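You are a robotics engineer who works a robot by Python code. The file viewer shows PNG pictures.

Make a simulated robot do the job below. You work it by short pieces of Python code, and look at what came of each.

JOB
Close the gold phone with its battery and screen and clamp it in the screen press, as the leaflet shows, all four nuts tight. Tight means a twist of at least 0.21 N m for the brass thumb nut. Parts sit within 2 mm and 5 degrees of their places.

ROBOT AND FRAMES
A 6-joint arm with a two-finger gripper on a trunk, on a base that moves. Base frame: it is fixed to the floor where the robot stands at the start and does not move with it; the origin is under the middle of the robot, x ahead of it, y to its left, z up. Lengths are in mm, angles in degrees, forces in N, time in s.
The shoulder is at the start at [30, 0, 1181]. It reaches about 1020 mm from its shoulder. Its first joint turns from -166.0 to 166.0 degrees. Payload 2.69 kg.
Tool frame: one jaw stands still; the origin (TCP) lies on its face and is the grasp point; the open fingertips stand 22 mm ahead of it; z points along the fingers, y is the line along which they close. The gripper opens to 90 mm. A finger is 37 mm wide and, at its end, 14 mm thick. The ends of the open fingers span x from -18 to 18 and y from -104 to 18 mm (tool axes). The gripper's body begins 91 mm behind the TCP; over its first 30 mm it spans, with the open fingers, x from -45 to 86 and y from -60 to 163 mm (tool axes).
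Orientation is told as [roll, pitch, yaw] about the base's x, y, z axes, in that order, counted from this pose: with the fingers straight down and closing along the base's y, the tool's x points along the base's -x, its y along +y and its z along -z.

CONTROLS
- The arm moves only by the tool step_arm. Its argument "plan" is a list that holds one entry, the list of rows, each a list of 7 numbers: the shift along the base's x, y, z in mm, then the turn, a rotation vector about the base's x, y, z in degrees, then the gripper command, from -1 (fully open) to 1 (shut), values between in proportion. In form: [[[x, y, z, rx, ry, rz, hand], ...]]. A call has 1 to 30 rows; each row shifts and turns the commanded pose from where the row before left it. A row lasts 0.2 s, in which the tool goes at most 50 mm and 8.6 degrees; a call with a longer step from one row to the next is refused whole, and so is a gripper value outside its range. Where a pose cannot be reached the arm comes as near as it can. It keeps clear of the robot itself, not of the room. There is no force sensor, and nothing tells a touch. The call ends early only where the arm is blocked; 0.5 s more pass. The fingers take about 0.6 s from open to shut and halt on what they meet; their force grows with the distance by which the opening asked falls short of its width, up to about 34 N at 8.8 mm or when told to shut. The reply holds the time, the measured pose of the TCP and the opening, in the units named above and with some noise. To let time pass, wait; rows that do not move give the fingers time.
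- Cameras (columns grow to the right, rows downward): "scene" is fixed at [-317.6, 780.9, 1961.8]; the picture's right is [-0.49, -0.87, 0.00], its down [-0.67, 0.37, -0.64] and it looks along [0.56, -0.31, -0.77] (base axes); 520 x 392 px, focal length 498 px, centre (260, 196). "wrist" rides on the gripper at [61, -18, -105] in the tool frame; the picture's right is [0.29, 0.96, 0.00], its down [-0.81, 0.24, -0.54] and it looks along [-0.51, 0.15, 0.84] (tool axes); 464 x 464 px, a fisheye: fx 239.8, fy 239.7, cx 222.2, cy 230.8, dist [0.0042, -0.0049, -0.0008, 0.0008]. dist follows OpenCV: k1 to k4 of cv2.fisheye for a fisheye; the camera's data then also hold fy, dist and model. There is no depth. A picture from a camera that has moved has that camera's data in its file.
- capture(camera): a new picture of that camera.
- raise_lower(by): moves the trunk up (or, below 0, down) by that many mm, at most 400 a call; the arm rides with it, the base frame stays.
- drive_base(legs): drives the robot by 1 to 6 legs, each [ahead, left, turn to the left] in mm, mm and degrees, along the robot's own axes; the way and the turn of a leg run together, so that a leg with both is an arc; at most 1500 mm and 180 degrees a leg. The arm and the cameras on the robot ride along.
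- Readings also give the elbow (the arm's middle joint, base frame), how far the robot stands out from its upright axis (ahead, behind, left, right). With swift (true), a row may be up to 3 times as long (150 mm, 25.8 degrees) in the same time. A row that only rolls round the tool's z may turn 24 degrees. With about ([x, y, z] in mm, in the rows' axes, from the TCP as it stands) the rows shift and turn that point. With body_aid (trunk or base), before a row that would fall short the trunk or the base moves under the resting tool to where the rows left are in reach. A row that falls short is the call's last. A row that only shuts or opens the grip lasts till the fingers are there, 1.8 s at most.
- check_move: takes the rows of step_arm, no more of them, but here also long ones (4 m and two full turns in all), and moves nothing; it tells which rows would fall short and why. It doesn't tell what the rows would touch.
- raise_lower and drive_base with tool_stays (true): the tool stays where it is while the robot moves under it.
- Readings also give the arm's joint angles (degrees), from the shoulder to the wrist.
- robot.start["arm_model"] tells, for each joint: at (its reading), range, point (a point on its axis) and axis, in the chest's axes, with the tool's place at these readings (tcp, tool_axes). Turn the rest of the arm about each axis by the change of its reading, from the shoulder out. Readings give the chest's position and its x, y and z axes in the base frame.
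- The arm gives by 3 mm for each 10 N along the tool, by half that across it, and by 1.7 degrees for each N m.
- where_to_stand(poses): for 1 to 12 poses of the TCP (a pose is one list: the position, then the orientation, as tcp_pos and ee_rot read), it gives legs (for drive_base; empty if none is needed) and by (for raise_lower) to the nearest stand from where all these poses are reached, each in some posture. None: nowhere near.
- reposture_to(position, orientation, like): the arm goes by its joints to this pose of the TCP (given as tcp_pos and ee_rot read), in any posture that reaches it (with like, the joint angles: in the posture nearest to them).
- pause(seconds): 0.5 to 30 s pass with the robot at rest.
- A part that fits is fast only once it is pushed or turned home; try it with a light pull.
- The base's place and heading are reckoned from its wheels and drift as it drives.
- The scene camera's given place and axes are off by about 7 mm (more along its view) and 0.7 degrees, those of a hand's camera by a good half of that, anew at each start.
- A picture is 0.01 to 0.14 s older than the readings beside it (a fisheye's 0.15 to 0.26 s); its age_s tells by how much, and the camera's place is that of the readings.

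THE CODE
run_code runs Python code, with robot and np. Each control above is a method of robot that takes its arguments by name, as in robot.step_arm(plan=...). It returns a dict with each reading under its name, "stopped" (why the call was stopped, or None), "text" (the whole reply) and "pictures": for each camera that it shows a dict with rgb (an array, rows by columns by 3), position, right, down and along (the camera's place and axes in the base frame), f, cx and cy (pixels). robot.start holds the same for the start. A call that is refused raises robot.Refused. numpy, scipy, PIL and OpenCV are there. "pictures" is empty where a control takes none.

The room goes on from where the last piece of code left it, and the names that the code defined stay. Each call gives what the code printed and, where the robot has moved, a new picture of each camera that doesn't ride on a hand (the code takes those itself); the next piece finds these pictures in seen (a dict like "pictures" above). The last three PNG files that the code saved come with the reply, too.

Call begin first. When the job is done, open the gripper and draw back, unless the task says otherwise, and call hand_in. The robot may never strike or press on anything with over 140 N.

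Request:
begin()

```text
The code runs in /workdir/runs/start0.
time_s: 0.0
tcp_pos: [455.5, -123.1, 1146.7]
ee_rot: [0.0, 0.1, 0.0]
width: 89.9
joint angles: [16.2, 10.6, 0.0, 115.1, 0.0, 54.2, -16.2]
elbow: [137.8, -32.0, 1572.0]
trunk travel left (down, up): [-250.0, 290.0]
robot x, y, heading: [4.9, 1.9, -0.0]
stands out: [512.0, 270.0, 270.0, 270.0]
chest position: [2.0, 0.5, 1180.7]
chest axes: [[1.0, 0.0, -0.0022], [0.0, 1.0, 0.0005], [0.0022, -0.0005, 1.0]]
at 0 s; pictures: scene
```

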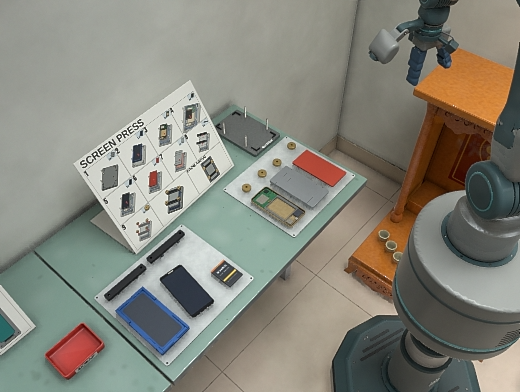

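```python
from PIL import Image
import cv2
s=robot.start
for k,v in s.items():
    if k!='pictures': print(k,v)
for k,v in s['pictures'].items():
    print(k,{a:b for a,b in v.items() if a!='rgb'})
im=s['pictures']['scene']['rgb']
Image.fromarray(im).resize((1560,1176),Image.LANCZOS).save('scene.png')
r=robot.capture(camera='wrist')
print(r['text'])
w=r['pictures']['wrist']
print({a:b for a,b in w.items() if a!='rgb'})
Image.fromarray(w['rgb']).resize((928,928),Image.LANCZOS).save('w.png')
```

```text
stopped None
text time_s: 0.0
tcp_pos: [455.5, -123.1, 1146.7]
ee_rot: [0.0, 0.1, 0.0]
width: 89.9
joint angles: [16.2, 10.6, 0.0, 115.1, 0.0, 54.2, -16.2]
elbow: [137.8, -32.0, 1572.0]
trunk travel left (down, up): [-250.0, 290.0]
robot x, y, heading: [4.9, 1.9, -0.0]
stands out: [512.0, 270.0, 270.0, 270.0]
chest position: [2.0, 0.5, 1180.7]
chest axes: [[1.0, 0.0, -0.0022], [0.0, 1.0, 0.0005], [0.0022, -0.0005, 1.0]]
time_s 0.0
tcp_pos [455.5, -123.1, 1146.7]
ee_rot [0.0, 0.1, 0.0]
width 89.9
joint angles [16.2, 10.6, 0.0, 115.1, 0.0, 54.2, -16.2]
elbow [137.8, -32.0, 1572.0]
trunk travel left (down, up) [-250.0, 290.0]
robot x, y, heading [4.9, 1.9, -0.0]
stands out [512.0, 270.0, 270.0, 270.0]
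chest position [2.0, 0.5, 1180.7]
chest axes [[1.0, 0.0, -0.0022], [0.0, 1.0, 0.0005], [0.0022, -0.0005, 1.0]]
arm_model {'at': [16.22, 10.61, 0.0, 115.14, 0.02, 54.18, -16.23], 'range': [[-164.0, 164.0], [-84.0, 118.0], [0.0, 0.0], [2.0, 147.0], [-164.0, 164.0], [-115.0, 115.0], [-172.0, 172.0]], 'point': [[27.8, 0.6, -172.4], [27.4, 0.6, 0.7], [48.6, -5.6, 120.4], [135.6, -30.9, 392.4], [251.2, -64.5, 354.7], [449.9, -122.3, 206.5], [450.1, -122.3, 136.5]], 'axis': [[0.0022, -0.0005, -1.0], [0.2794, 0.9602, 0.0001], [0.0, 0.0, 0.0], [0.2794, 0.9602, 0.0001], [0.7805, -0.227, -0.5824], [0.2796, 0.9601, 0.0004], [0.0034, -0.0006, -1.0]], 'slides': [False, False, False, False, False, False, False], 'tcp': [450.7, -122.4, -31.5], 'tool_axes': [[-1.0, 0.0, -0.0034], [0.0, 1.0, -0.0006], [0.0034, -0.0006, -1.0]]}
scene {'position': array([-317.6,  780.9, 1961.8]), 'right': array([-0.4881, -0.8728,  0.    ]), 'down': array([-0.6683,  0.3737, -0.6432]), 'along': array([ 0.5614, -0.3139, -0.7657]), 'f': 498.0, 'cx': 260.0, 'cy': 196.0, 'age_s': 0.015}
wrist {'position': array([ 393.5, -141.7, 1252.7]), 'right': array([-2.871e-01,  9.579e-01,  1.000e-04]), 'down': array([0.8088, 0.2423, 0.5358]), 'along': array([ 0.5132,  0.1539, -0.8443]), 'f': 239.8, 'cx': 222.2, 'cy': 230.8, 'fy': 239.7, 'dist': array([ 0.0042, -0.0049, -0.0008,  0.0008]), 'model': 'fisheye', 'age_s': 0.193}
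taken
{'position': array([ 393.5, -141.7, 1252.7]), 'right': array([-2.871e-01,  9.579e-01,  1.000e-04]), 'down': array([0.8088, 0.2423, 0.5358]), 'along': array([ 0.5132,  0.1539, -0.8443]), 'f': 239.8, 'cx': 222.2, 'cy': 230.8, 'fy': 239.7, 'dist': array([ 0.0042, -0.0049, -0.0008,  0.0008]), 'model': 'fisheye', 'age_s': 0.193}
at 0 s; pictures: scene.png, w.png
```

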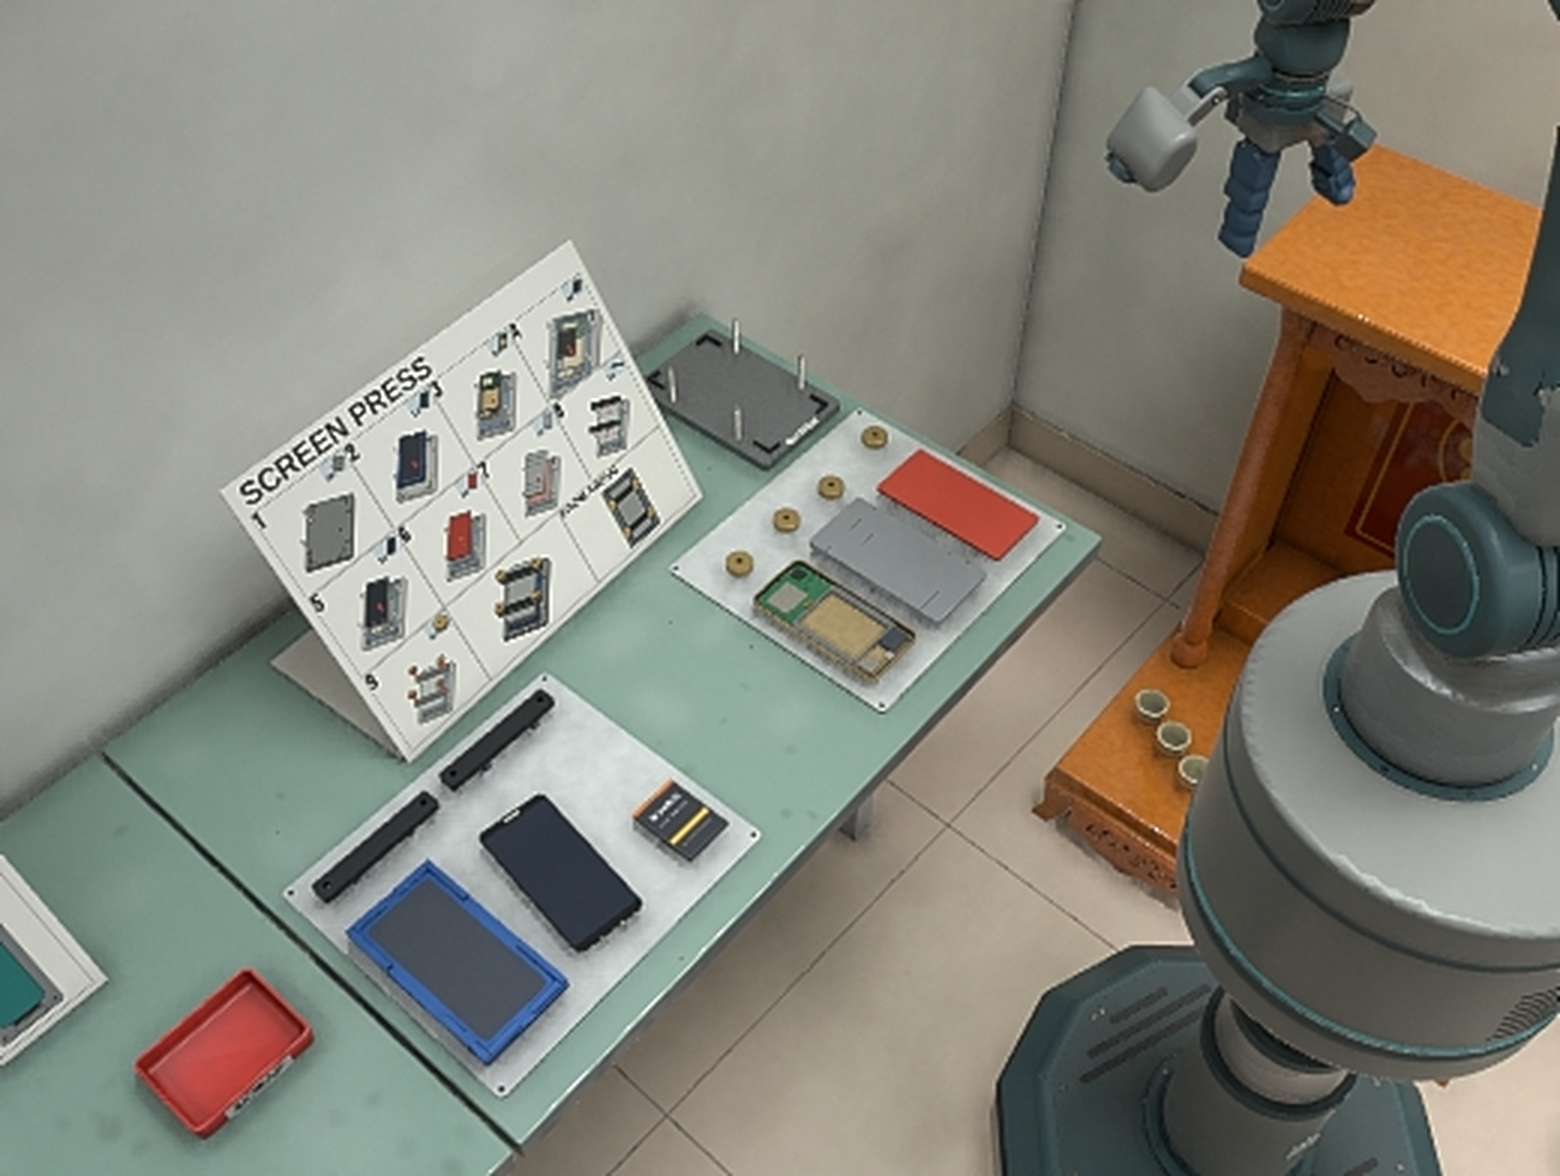

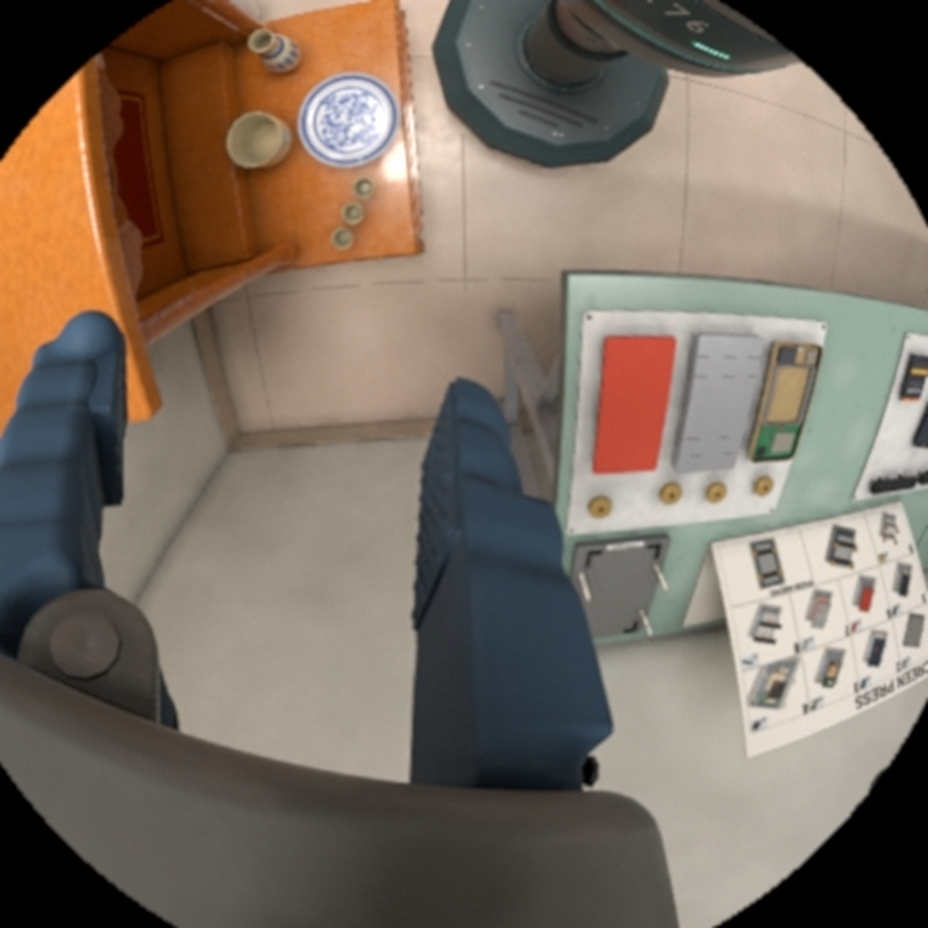

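```python
from scipy.spatial.transform import Rotation as Rot
import pickle,os,time
np.set_printoptions(precision=2,suppress=True,linewidth=150)
def ray(c,u,v):
    if c.get('model')=='fisheye':
        x=(u-c['cx'])/c['f']; y=(v-c['cy'])/c['fy']; rd=np.hypot(x,y); k=c['dist']; th=rd
        for i in range(10):
            th=rd/(1+k[0]*th**2+k[1]*th**4+k[2]*th**6+k[3]*th**8)
        s=np.sin(th)/max(rd,1e-9)
        d=np.array(c['right'])*x*s+np.array(c['down'])*y*s+np.array(c['along'])*np.cos(th)
    else:
        d=np.array(c['right'])*(u-c['cx'])/c['f']+np.array(c['down'])*(v-c['cy'])/c['f']+np.array(c['along'])
    return np.array(c['position'],float),d/np.linalg.norm(d)
def proj(c,P):
    P=np.asarray(P,float); q=P-c['position']
    x=q@c['right'];y=q@c['down'];z=q@c['along']
    if c.get('model')=='fisheye':
        r=np.hypot(x,y); th=np.arctan2(r,z);k=c['dist']
        rd=th*(1+k[0]*th**2+k[1]*th**4+k[2]*th**6+k[3]*th**8)
        return np.stack([c['cx']+c['f']*rd*x/np.maximum(r,1e-9),c['cy']+c['fy']*rd*y/np.maximum(r,1e-9)],-1)
    return np.stack([c['cx']+c['f']*x/z,c['cy']+c['f']*y/z],-1)
def onz(c,u,v,z):
    o,d=ray(c,u,v); return o+d*(z-o[2])/d[2]
def tri(obs):
    A=np.zeros((3,3));b=np.zeros(3);R=[]
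    for c,u,v in obs:
        o,d=ray(c,u,v);M=np.eye(3)-np.outer(d,d);A+=M;b+=M@o;R.append((o,M))
    P=np.linalg.solve(A,b)
    return P,[round(float(np.linalg.norm(M@(P-o))),2) for o,M in R]
S0=s['pictures']['scene']
for n,a,b in [('nut1',(874,437),(600,506)),('nut4',(739,563),(764,486)),('tabcorner',(1101,538),(565,272)),('traycorner',(881,707),(824,326))]:
    print(n,tri([(S0,a[0]/3-.33,a[1]/3-.33),(w,b[0]/2-.25,b[1]/2-.25)]))
```

```text
nut1 (array([654.32, 123.36, 829.17]), [2.37, 2.37])
nut4 (array([566.33, 336.47, 828.58]), [2.16, 2.16])
tabcorner (array([428.56, -14.95, 808.23]), [2.23, 2.23])
traycorner (array([352.63, 300.94, 816.92]), [2.75, 2.75])
at 0 s; pictures: none, as the robot has not moved
```

```python
def sc(u,v,z=815,c=S0): return onz(c,u/3-.33,v/3-.33,z)
for n,a in dict(tc=(1101,538),tfl=(520,1150),tbl=(105,752),tbr=(700,315),press=(745,392),leafL=(408,762),leafR=(702,495),red=(958,505),plate=(897,560),phone=(835,620),batt=(680,820),screen=(560,872),mould=(458,960),bar1=(497,738),bar2=(376,846),redtray=(225,1050),gap=(620,640)).items(): print(n,sc(*a))
# top-down
def ortho(c,x0,x1,y0,y1,z,ppm):
    # picture up = +x, right = -y
    xs=np.arange(x1,x0,-1/ppm); ys=np.arange(y1,y0,-1/ppm)
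    X,Y=np.meshgrid(xs,ys,indexing='ij')
    uv=proj(c,np.stack([X,Y,np.full_like(X,z)],-1)).astype(np.float32)
    return cv2.remap(c['rgb'],uv[...,0],uv[...,1],cv2.INTER_CUBIC)
Image.fromarray(ortho(S0,0,1000,-200,1100,815,1)).save('o.png')
```

```text
tc [422.   -11.04 815.  ]
tfl [132.95 756.87 815.  ]
tbl [655.58 947.99 815.  ]
tbr [940.17 187.58 815.  ]
press [796.16 204.63 815.  ]
leafL [509.37 708.94 815.  ]
leafR [677.42 320.33 815.  ]
red [533.04  91.89 815.  ]
plate [499.19 188.75 815.  ]
phone [462.41 283.79 815.  ]
batt [333.32 519.61 815.  ]
screen [337.5  633.59 815.  ]
mould [303.2  740.74 815.  ]
bar1 [494.32 627.89 815.  ]
bar2 [439.75 763.87 815.  ]
redtray [320.91 931.03 815.  ]
gap [543.13 479.39 815.  ]
at 0 s; pictures: o.png
```

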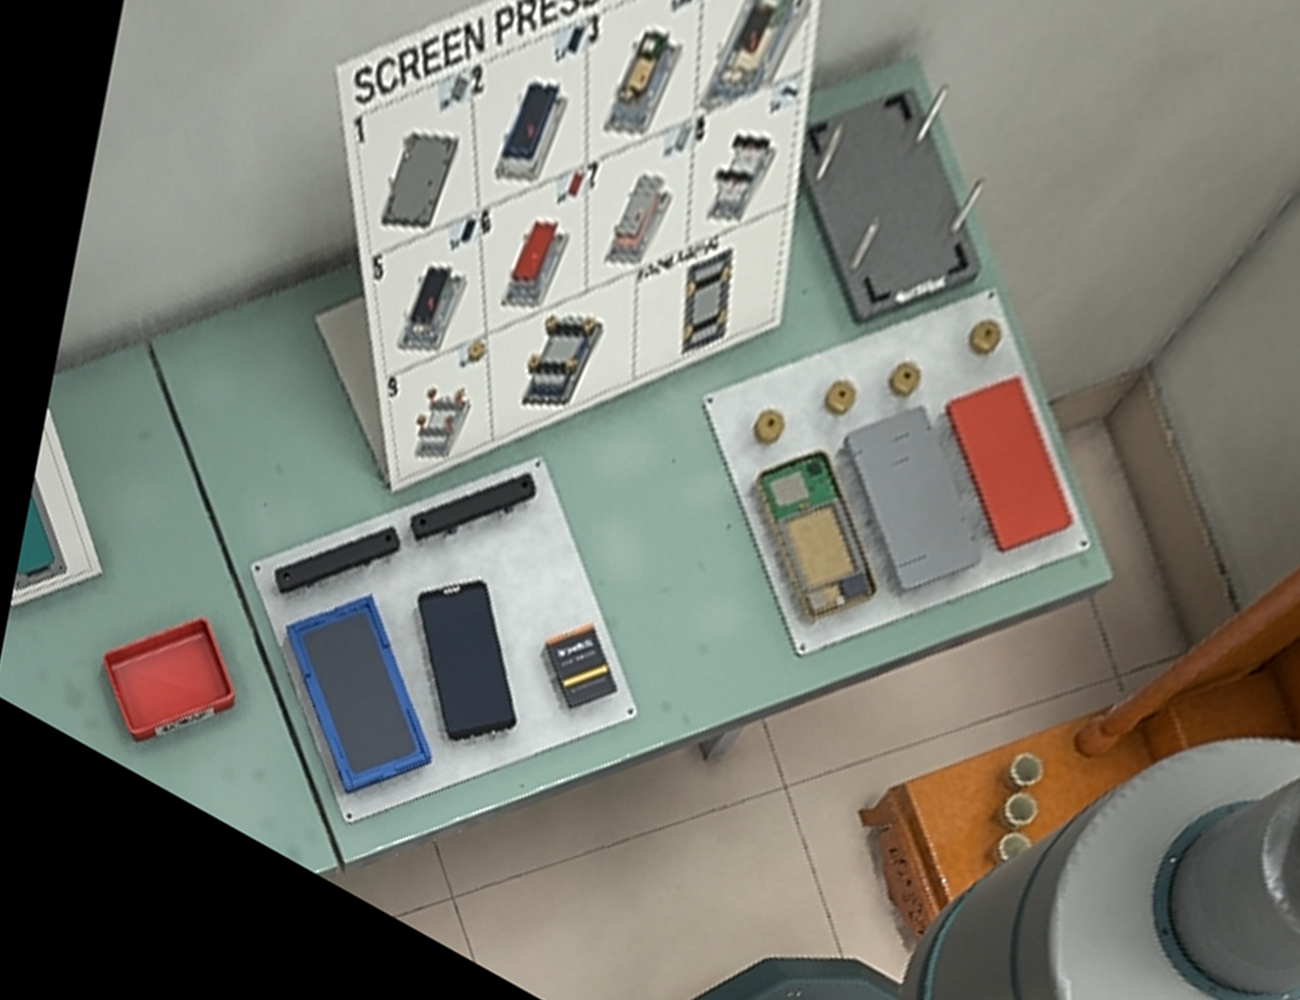

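```python
for n,a,b in [('leaf BR',(702,495),(712,544)),('leaf TR',(570,240),(748,755)),('leaf BL',(408,762),(902,503))]:
    print(n,tri([(S0,a[0]/3-.33,a[1]/3-.33),(w,b[0]/2-.25,b[1]/2-.25)]))
R0=np.diag([-1.,1,-1])
def Rof(rpy): return Rot.from_euler('xyz',rpy,degrees=True).as_matrix()@R0
def rpyof(R): return Rot.from_matrix(R@R0).as_euler('xyz',degrees=True)
class St: pass
st=St(); st.p=np.array(s['tcp_pos']); st.R=Rof(s['ee_rot']); st.g=-1.0; st.last=s
def rows_to(p,R,g=None,v=40,wd=7,p0=None,Rs=None):
    p0=st.p if p0 is None else p0; Rs=st.R if Rs is None else Rs
    g=st.g if g is None else g
    d=np.asarray(p,float)-p0; rv=Rot.from_matrix(R@Rs.T).as_rotvec(degrees=True)
    n=int(max(1,np.ceil(np.linalg.norm(d)/v-1e-6),np.ceil(np.linalg.norm(rv)/wd-1e-6)))
    return [[float(x) for x in list(d/n)+list(rv/n)+[g]] for i in range(n)]
def show(r):
    print('t',r['time_s'],'tcp',r['tcp_pos'],'rot',r['ee_rot'],'w',r['width'],'q',r['joint angles'],'STOP' if r['stopped'] else '',r['stopped'] or '')
def run(rows,quiet=False):
    for i in range(0,len(rows),30):
        ch=rows[i:i+30]
        r=robot.step_arm(plan=[ch]); st.last=r
        for x in ch:
            st.p=st.p+np.array(x[:3]); st.R=Rot.from_rotvec(x[3:6],degrees=True).as_matrix()@st.R; st.g=x[6]
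        if r['stopped']:
            print(r['text']); st.p=np.array(r['tcp_pos']); st.R=Rof(r['ee_rot']); raise RuntimeError('stopped')
    if not quiet: show(r); print('   err',np.array(r['tcp_pos'])-st.p, Rot.from_matrix(Rof(r['ee_rot'])@st.R.T).as_rotvec(degrees=True))
    return r
def go(p=None,R=None,g=None,v=40,wd=7,quiet=False):
    p=st.p if p is None else p; R=st.R if R is None else R
    if np.ndim(R)==1: R=Rof(R)
    return run(rows_to(p,R,g,v,wd),quiet)
def chk(p,R):
    if np.ndim(R)==1: R=Rof(R)
    r=robot.check_move(plan=[rows_to(p,R,v=150,wd=25)]); print(r['text'])
caps={}
def cap(name,cam='wrist',z=2,save=True):
    r=robot.capture(camera=cam); c=r['pictures'][cam]; c['tcp']=st.last['tcp_pos']; c['rot']=st.last['ee_rot']; caps[name]=c
    if save: Image.fromarray(c['rgb']).resize((c['rgb'].shape[1]*z,c['rgb'].shape[0]*z),Image.LANCZOS).save(name+'.png')
    return c
print(robot.capture(camera='wrist').keys())
print(robot.where_to_stand(poses=[[796,205,850,0,0,20],[303,741,850,0,0,20],[440,764,850,0,0,110],[533,92,850,0,0,20],[796,205,1000,0,0,20]]))
```

```text
leaf BR (array([674.34, 322.93, 822.38]), [2.53, 2.53])
leaf TR (array([ 809.69,  382.5 , 1078.93]), [0.55, 0.55])
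leaf BL (array([507.51, 709.7 , 821.69]), [2.44, 2.44])
dict_keys(['stopped', 'text', 'taken', 'pictures'])
{'stopped': None, 'text': 'legs: [[150.0, 150.0, 0.0]]\nby: 0.0', 'legs': [[150.0, 150.0, 0.0]], 'by': 0.0, 'pictures': {}}
at 0 s; pictures: scene
```

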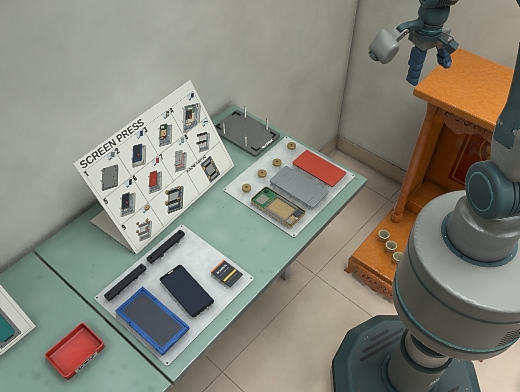

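```python
TH=21.0
def TR(th=None):
    return Rot.from_euler('z',TH if th is None else th,degrees=True).as_matrix()
def T(u,v,z): return TR()@np.array([u,v,z],float)
def Ti(p): return np.asarray(p,float)@TR()
p=T(560,200,1100)
chk(p,[0,-40,TH])
go(T(480,100,1150),[0,0,TH])
go(p,[0,-40,TH])
c=cap('l0')
```

```text
every row is in reach
t 3.2 tcp [409.3, 265.4, 1152.4] rot [-0.1, -0.1, 20.8] w 89.9 q [-35.1, 12.7, 0.0, 111.3, -0.1, 55.9, 14.4]  
   err [-2.98  0.03  2.4 ] [-0.06 -0.13 -0.2 ]
t 5.1 tcp [450.5, 388.8, 1100.7] rot [0.0, -39.9, 21.1] w 89.9 q [-50.3, 18.6, 0.0, 122.9, -83.0, 18.5, 106.0]  
   err [-0.63  1.4   0.7 ] [-0.04  0.09  0.1 ]
at 5 s; pictures: scene, l0.png
```

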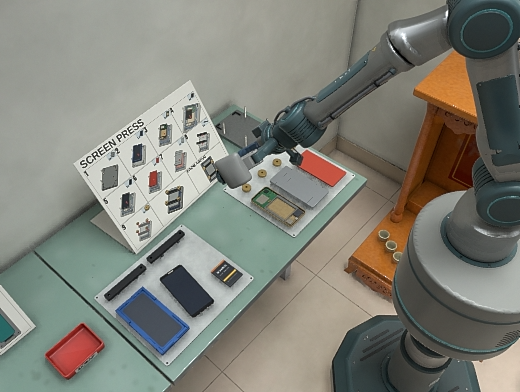

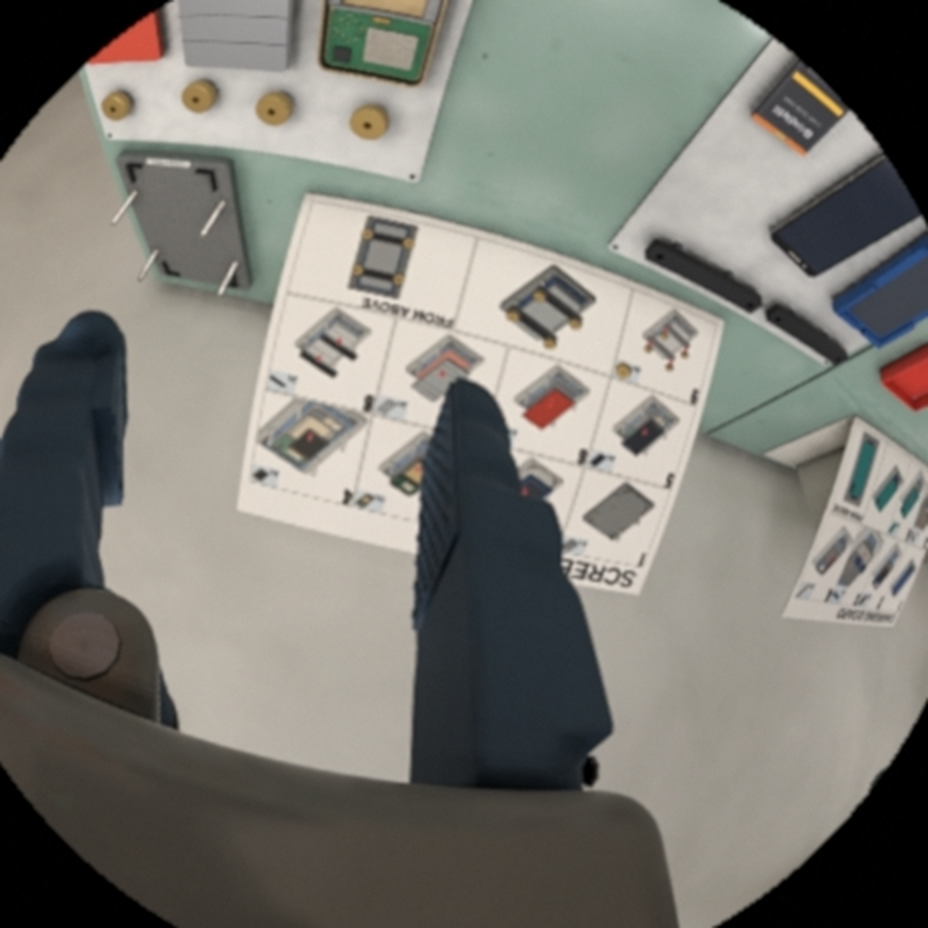

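```python
c=caps['l0']
LBR,e1=tri([(S0,702/3-.33,495/3-.33),(w,712/2-.25,544/2-.25),(c,305/2-.25,193/2-.25)])
LTR,e2=tri([(S0,570/3-.33,240/3-.33),(w,748/2-.25,755/2-.25),(c,237/2-.25,511/2-.25)])
LBL,e3=tri([(S0,408/3-.33,762/3-.33),(w,902/2-.25,503/2-.25),(c,724/2-.25,320/2-.25)])
LTL,e4=tri([(S0,220/3-.33,490/3-.33),(c,640/2-.25,595/2-.25)])
print(LBR,LTR,LBL,LTL,e1,e2,e3,e4)
lx=(LBR-LBL+LTR-LTL);lx/=np.linalg.norm(lx); ly=(LTR-LBR+LTL-LBL); ly-=lx*(ly@lx); ly/=np.linalg.norm(ly); ln=np.cross(lx,ly)
LC=(LBR+LTR+LBL+LTL)/4
print(lx,ly,ln,LC,np.linalg.norm(LBR-LBL),np.linalg.norm(LTR-LBR))
def rect(c,O,ex,ey,x0,x1,y0,y1,ppm):
    xs=np.arange(x0,x1,1/ppm); ys=np.arange(y1,y0,-1/ppm)
    X,Y=np.meshgrid(xs,ys)
    uv=proj(c,O+X[...,None]*ex+Y[...,None]*ey).astype(np.float32)
    return cv2.remap(c['rgb'],uv[...,0],uv[...,1],cv2.INTER_LANCZOS4)
CAM=np.array([61,-18,-105.])
def leafpose(a,b,d=170,pitch=-58):
    R=Rof([0,pitch,23]); cp=LC+a*lx+b*ly+d*ln
    return cp-R@CAM,R
for a in (-150,0,150):
    for b in (70,-90):
        p,R=leafpose(a,b); print(a,b,p); chk(p,R)
```

```text
[675.62 324.54 823.73] [ 808.09  384.39 1083.03] [507.68 710.4  823.4 ] [ 639.65  767.1  1086.58] [4.7, 1.31, 4.53] [1.93, 5.01, 6.39] [3.7, 1.84, 2.93] [1.65, 1.65]
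[ 0.4  -0.92 -0.  ] [0.44 0.19 0.88] [-0.8  -0.35  0.48] [657.76 546.61 954.18] 420.82410679191975 297.26485695248533
-150 70 [ 597.29  701.45 1094.38]
every row is in reach
-150 -90 [526.13 670.9  954.37]
every row is in reach
0 70 [ 657.43  564.04 1093.81]
every row is in reach
0 -90 [586.27 533.48 953.8 ]
every row is in reach
150 70 [ 717.57  426.62 1093.23]
every row is in reach
150 -90 [646.41 396.07 953.22]
every row is in reach
at 5 s; pictures: scene
```

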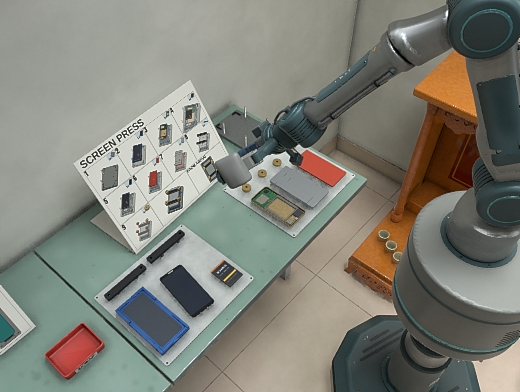

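```python
def leafview(name,a,b,d=170):
    p,R=leafpose(a,b,d); go(p,R,v=30); c=cap(name,save=False)
    im=rect(c,LC,lx,ly,a-110,a+110,b-60,b+80,5)
    Image.fromarray(im).save(name+'.png')
leafview('la',105,60)
leafview('lb',-105,60)
```

```text
t 7.5 tcp [691.1, 465.1, 1085.7] rot [0.3, -58.0, 22.7] w 89.9 q [-39.2, 44.2, 0.0, 89.5, -127.4, 17.5, 137.6]  
   err [-3.98 -0.84  1.05] [ 0.15  0.06 -0.05]
t 9.9 tcp [610.2, 658.3, 1086.8] rot [-0.1, -57.8, 23.3] w 89.9 q [-55.8, 55.4, 0.0, 66.3, -80.8, 27.7, 98.4]  
   err [-0.68 -0.02  1.34] [-0.13  0.16  0.22]
at 10 s; pictures: scene, la.png, lb.png
```

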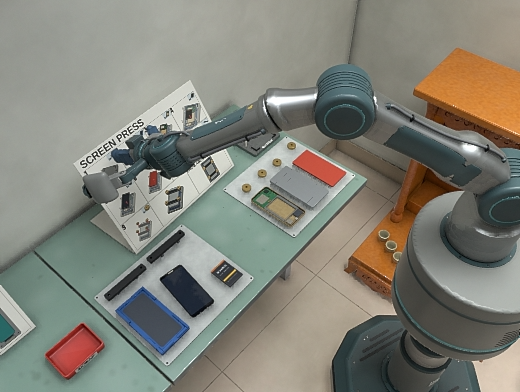

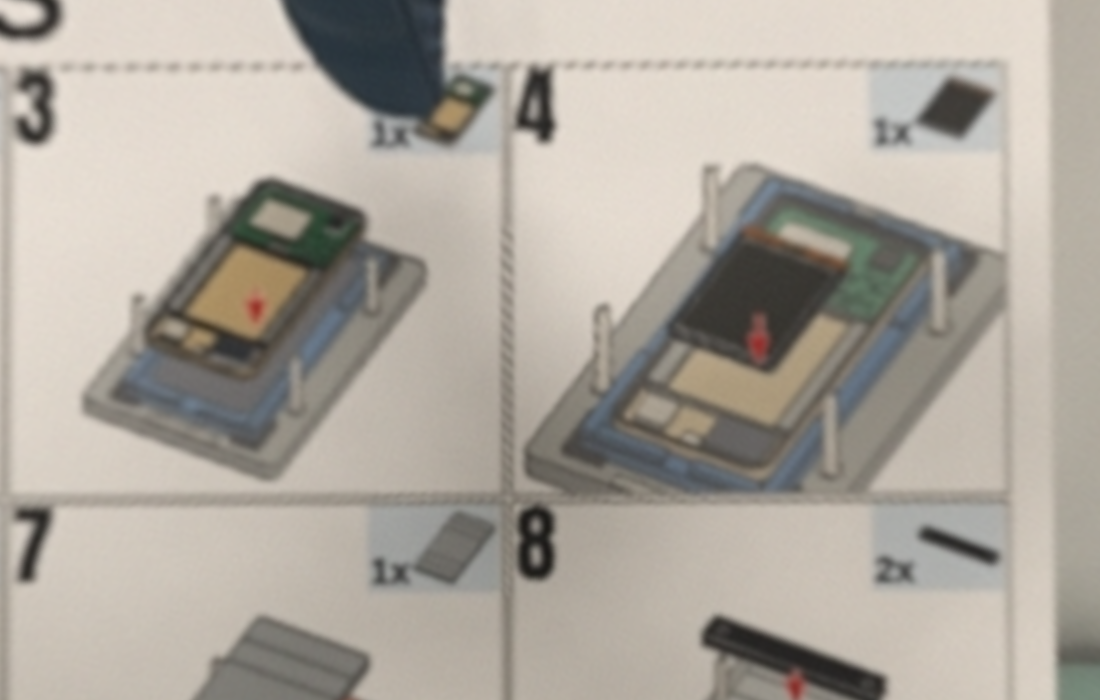

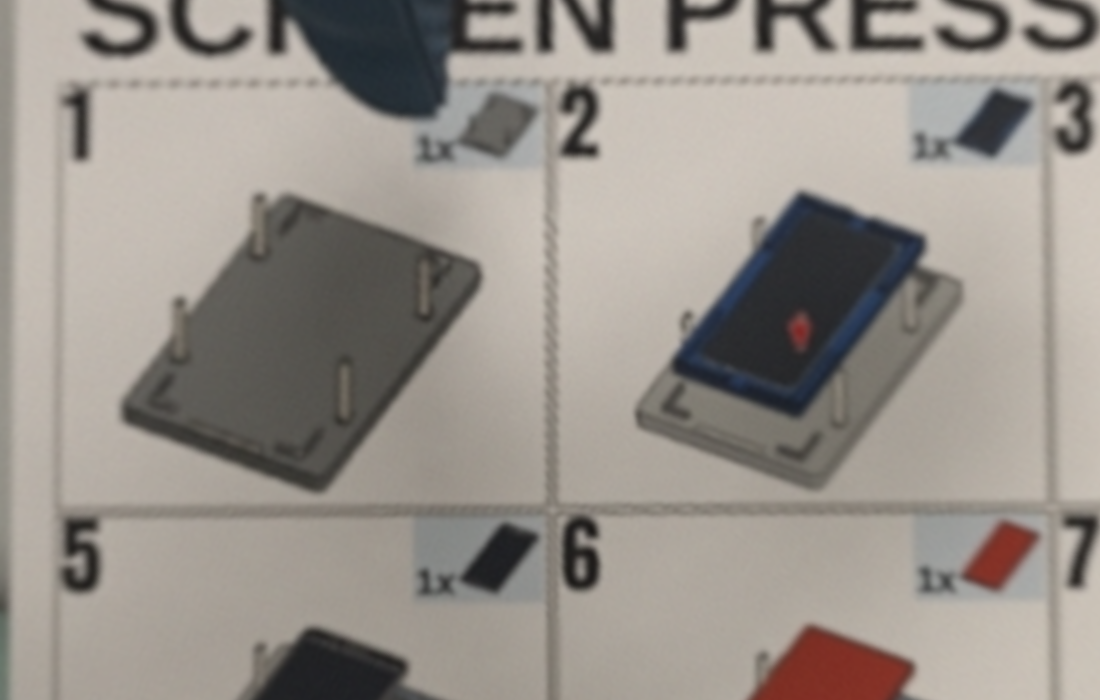

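```python
leafview('lc',-105,-20,160)
leafview('ld',105,-20,160)
```

```text
t 10.9 tcp [583.0, 647.4, 1012.4] rot [-0.1, -57.9, 23.3] w 89.9 q [-57.2, 58.3, 0.0, 73.2, -98.7, 28.8, 119.6]  
   err [-0.31  0.84  1.79] [-0.09  0.07  0.22]
t 12.8 tcp [666.4, 453.1, 1011.3] rot [0.1, -57.9, 23.2] w 89.9 q [-39.7, 48.4, 0.0, 95.7, -145.6, 25.2, 157.1]  
   err [-1.1  -1.08  1.49] [0.01 0.11 0.28]
at 13 s; pictures: scene, lc.png, ld.png
```

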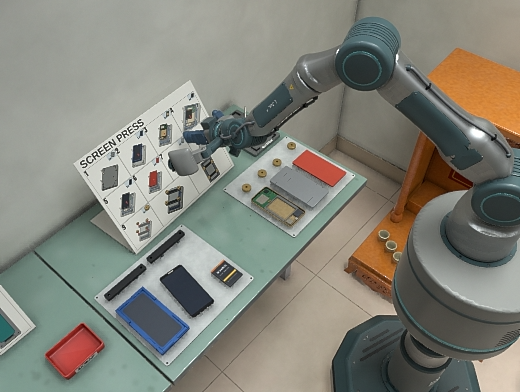

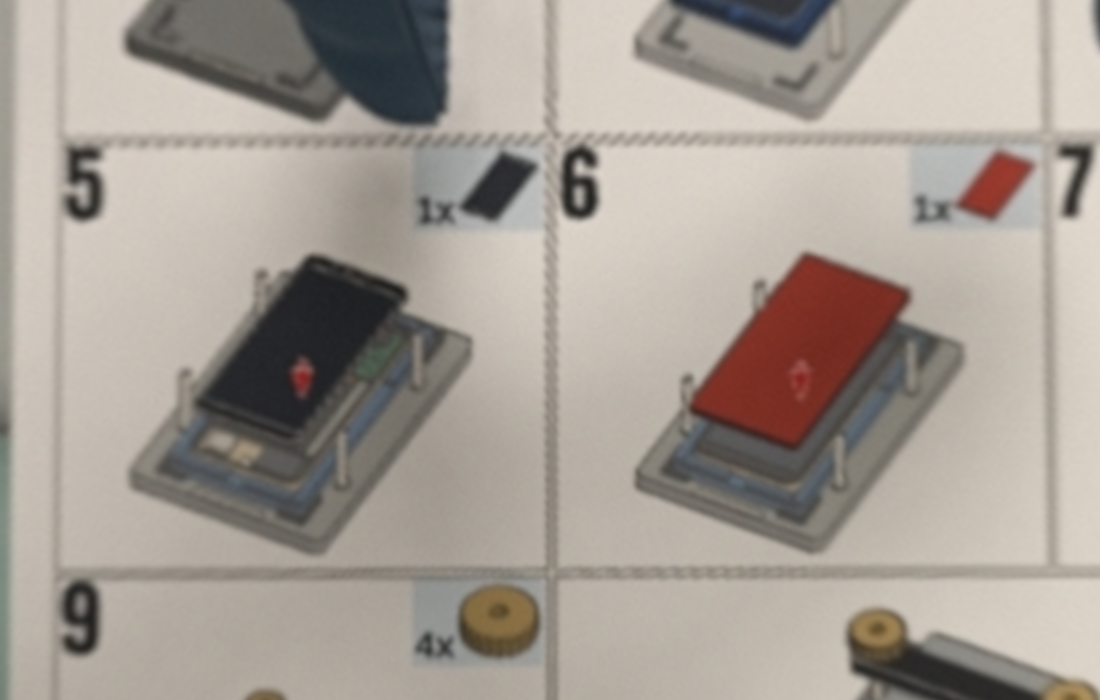

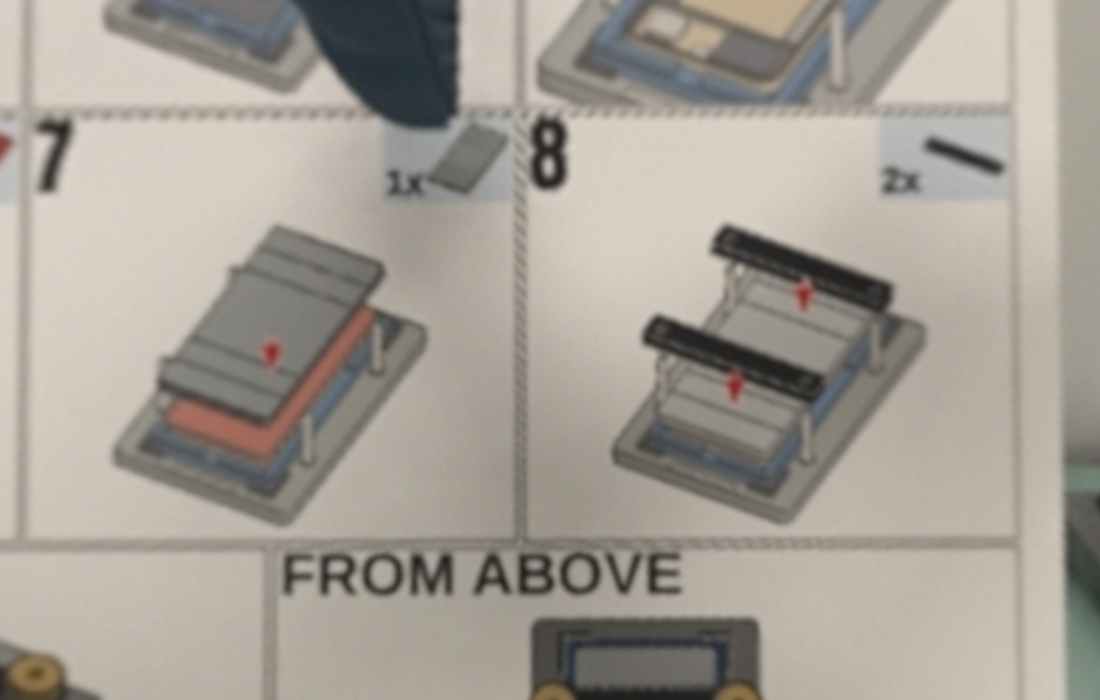

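```python
leafview('le',85,-95,160)
leafview('lf',-95,-95,160)
```

```text
t 13.9 tcp [626.6, 455.8, 946.0] rot [-0.1, -57.9, 23.2] w 89.9 q [-42.6, 53.4, 0.0, 99.7, -149.1, 33.6, 164.1]  
   err [ 0.47 -2.38  1.74] [-0.09  0.07  0.12]
t 15.5 tcp [552.6, 622.1, 944.6] rot [-0.3, -57.9, 23.2] w 89.9 q [-58.3, 60.7, 0.0, 81.2, -114.0, 32.5, 138.4]  
   err [-1.36 -0.98 -0.35] [-0.19  0.03 -0.05]
at 15 s; pictures: scene, le.png, lf.png
```

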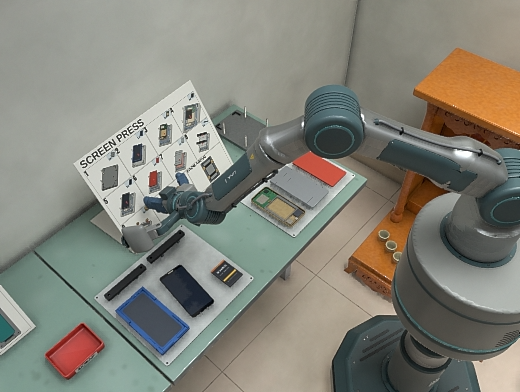

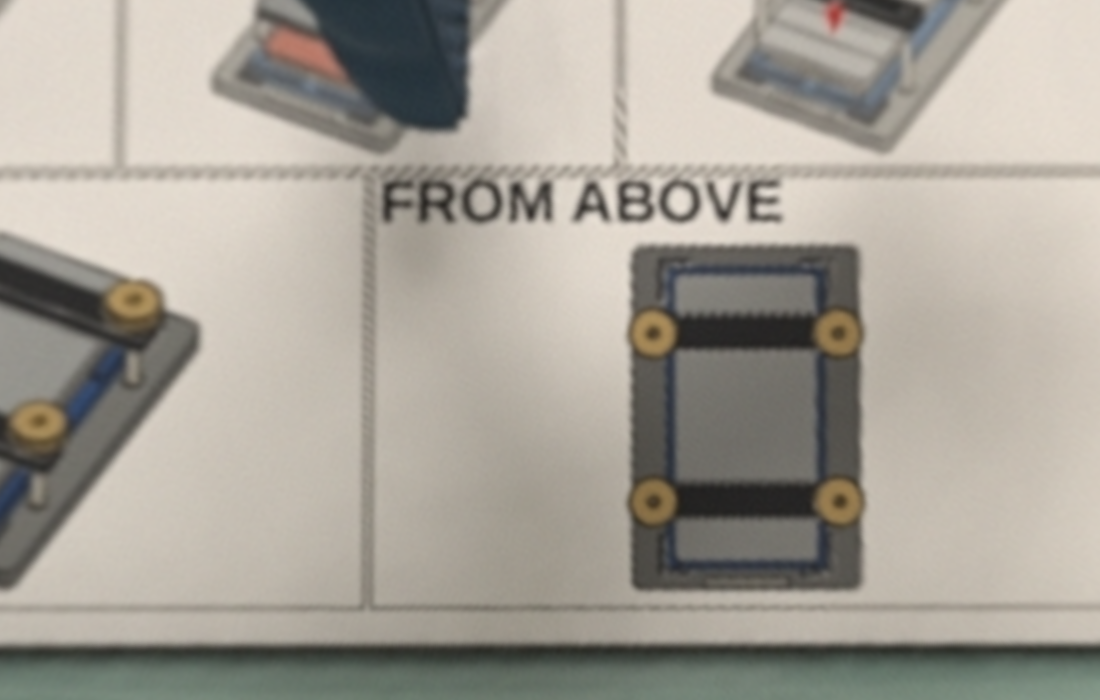

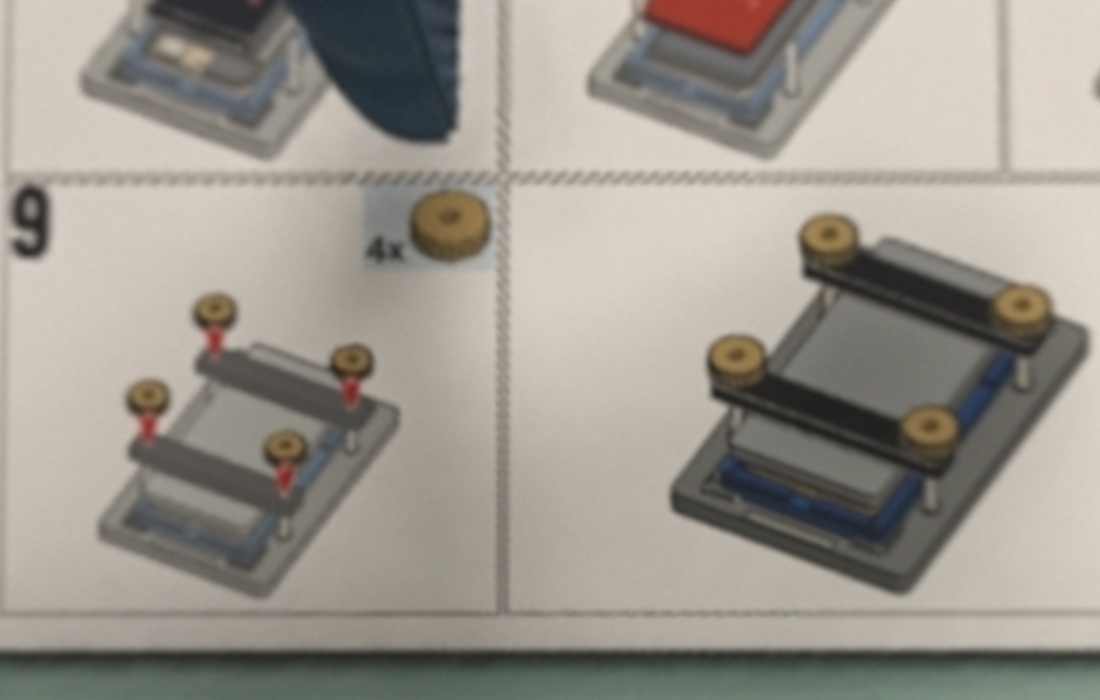

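```python
TH=23.0
go(st.p+T(-60,0,80),v=30)
go(T(560,230,1050),[0,-30,TH],v=30)
go(T(560,230,1000),[0,0,TH],v=30)
ims=[];sims=[]
for g in (-1,-0.5,0,0.5,0.8,1):
    r=run([[0,0,0,0,0,0,g]]*2)
    c=cap('g%g'%g,save=False); ims.append(c['rgb'])
    c2=cap('sg%g'%g,'scene',save=False); uv=proj(c2,st.p).astype(int)
    sims.append(cv2.resize(c2['rgb'][uv[1]-70:uv[1]+30,uv[0]-50:uv[0]+50],(464,464),interpolation=cv2.INTER_CUBIC))
Image.fromarray(np.vstack([np.hstack(ims[:3]),np.hstack(ims[3:])])).save('g.png')
Image.fromarray(np.vstack([np.hstack(sims[:3]),np.hstack(sims[3:])])).save('gs.png')
run([[0,0,0,0,0,0,-1]]*2)
```

```text
t 16.8 tcp [497.7, 596.2, 1025.4] rot [-0.1, -57.8, 23.2] w 89.9 q [-61.4, 47.4, 0.0, 94.7, -111.0, 34.2, 137.6]  
   err [-1.03 -3.44  0.45] [-0.13  0.16  0.12]
t 18.8 tcp [424.4, 428.6, 1049.0] rot [0.0, -29.9, 22.8] w 89.9 q [-53.3, 25.8, 0.0, 116.4, -53.3, 18.3, 78.8]  
   err [-1.21 -1.93 -1.  ] [-0.04  0.09 -0.2 ]
t 21.0 tcp [427.0, 428.1, 999.0] rot [-0.1, 0.0, 23.1] w 89.9 q [-47.3, 38.7, 0.0, 95.6, -0.2, 45.5, 24.5]  
   err [ 1.39 -2.43 -1.  ] [-0.09 -0.04  0.1 ]
t 22.1 tcp [425.9, 427.3, 1000.0] rot [-0.1, 0.0, 23.1] w 89.9 q [-47.4, 38.6, 0.0, 95.8, -0.3, 45.4, 24.5]  
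   err [ 0.29 -3.23  0.  ] [-0.09 -0.04  0.1 ]
t 23.1 tcp [425.5, 427.3, 1000.1] rot [-0.2, -0.1, 23.2] w 68.1 q [-47.4, 38.6, 0.0, 95.7, -0.3, 45.5, 24.5]  
   err [-0.11 -3.23  0.1 ] [-0.14 -0.17  0.2 ]
t 24.1 tcp [424.9, 429.9, 999.8] rot [-0.2, 0.0, 23.2] w 44.7 q [-47.4, 38.6, 0.0, 95.7, -0.3, 45.6, 24.5]  
   err [-0.71 -0.63 -0.2 ] [-0.18 -0.08  0.2 ]
t 25.1 tcp [425.3, 428.8, 999.7] rot [-0.2, 0.1, 23.1] w 23.1 q [-47.4, 38.7, 0.0, 95.5, -0.2, 45.8, 24.5]  
   err [-0.31 -1.73 -0.3 ] [-0.22  0.01  0.1 ]
t 26.1 tcp [424.9, 428.5, 999.5] rot [0.2, -0.2, 23.2] w 10.0 q [-47.3, 38.4, 0.0, 96.0, -0.1, 45.2, 24.3]  
   err [-0.71 -2.03 -0.5 ] [ 0.26 -0.11  0.2 ]
t 26.9 tcp [426.7, 429.8, 999.3] rot [0.1, -0.1, 23.2] w 0.1 q [-47.3, 38.5, 0.0, 95.9, -0.1, 45.3, 24.3]  
   err [ 1.09 -0.73 -0.7 ] [ 0.13 -0.05  0.2 ]
t 28.2 tcp [427.0, 429.8, 999.4] rot [-0.1, 0.1, 23.1] w 89.6 q [-47.3, 38.6, 0.0, 95.7, -0.1, 45.7, 24.3]  
   err [ 1.39 -0.73 -0.6 ] [-0.13  0.05  0.1 ]
at 28 s; pictures: scene, g.png, gs.png
```

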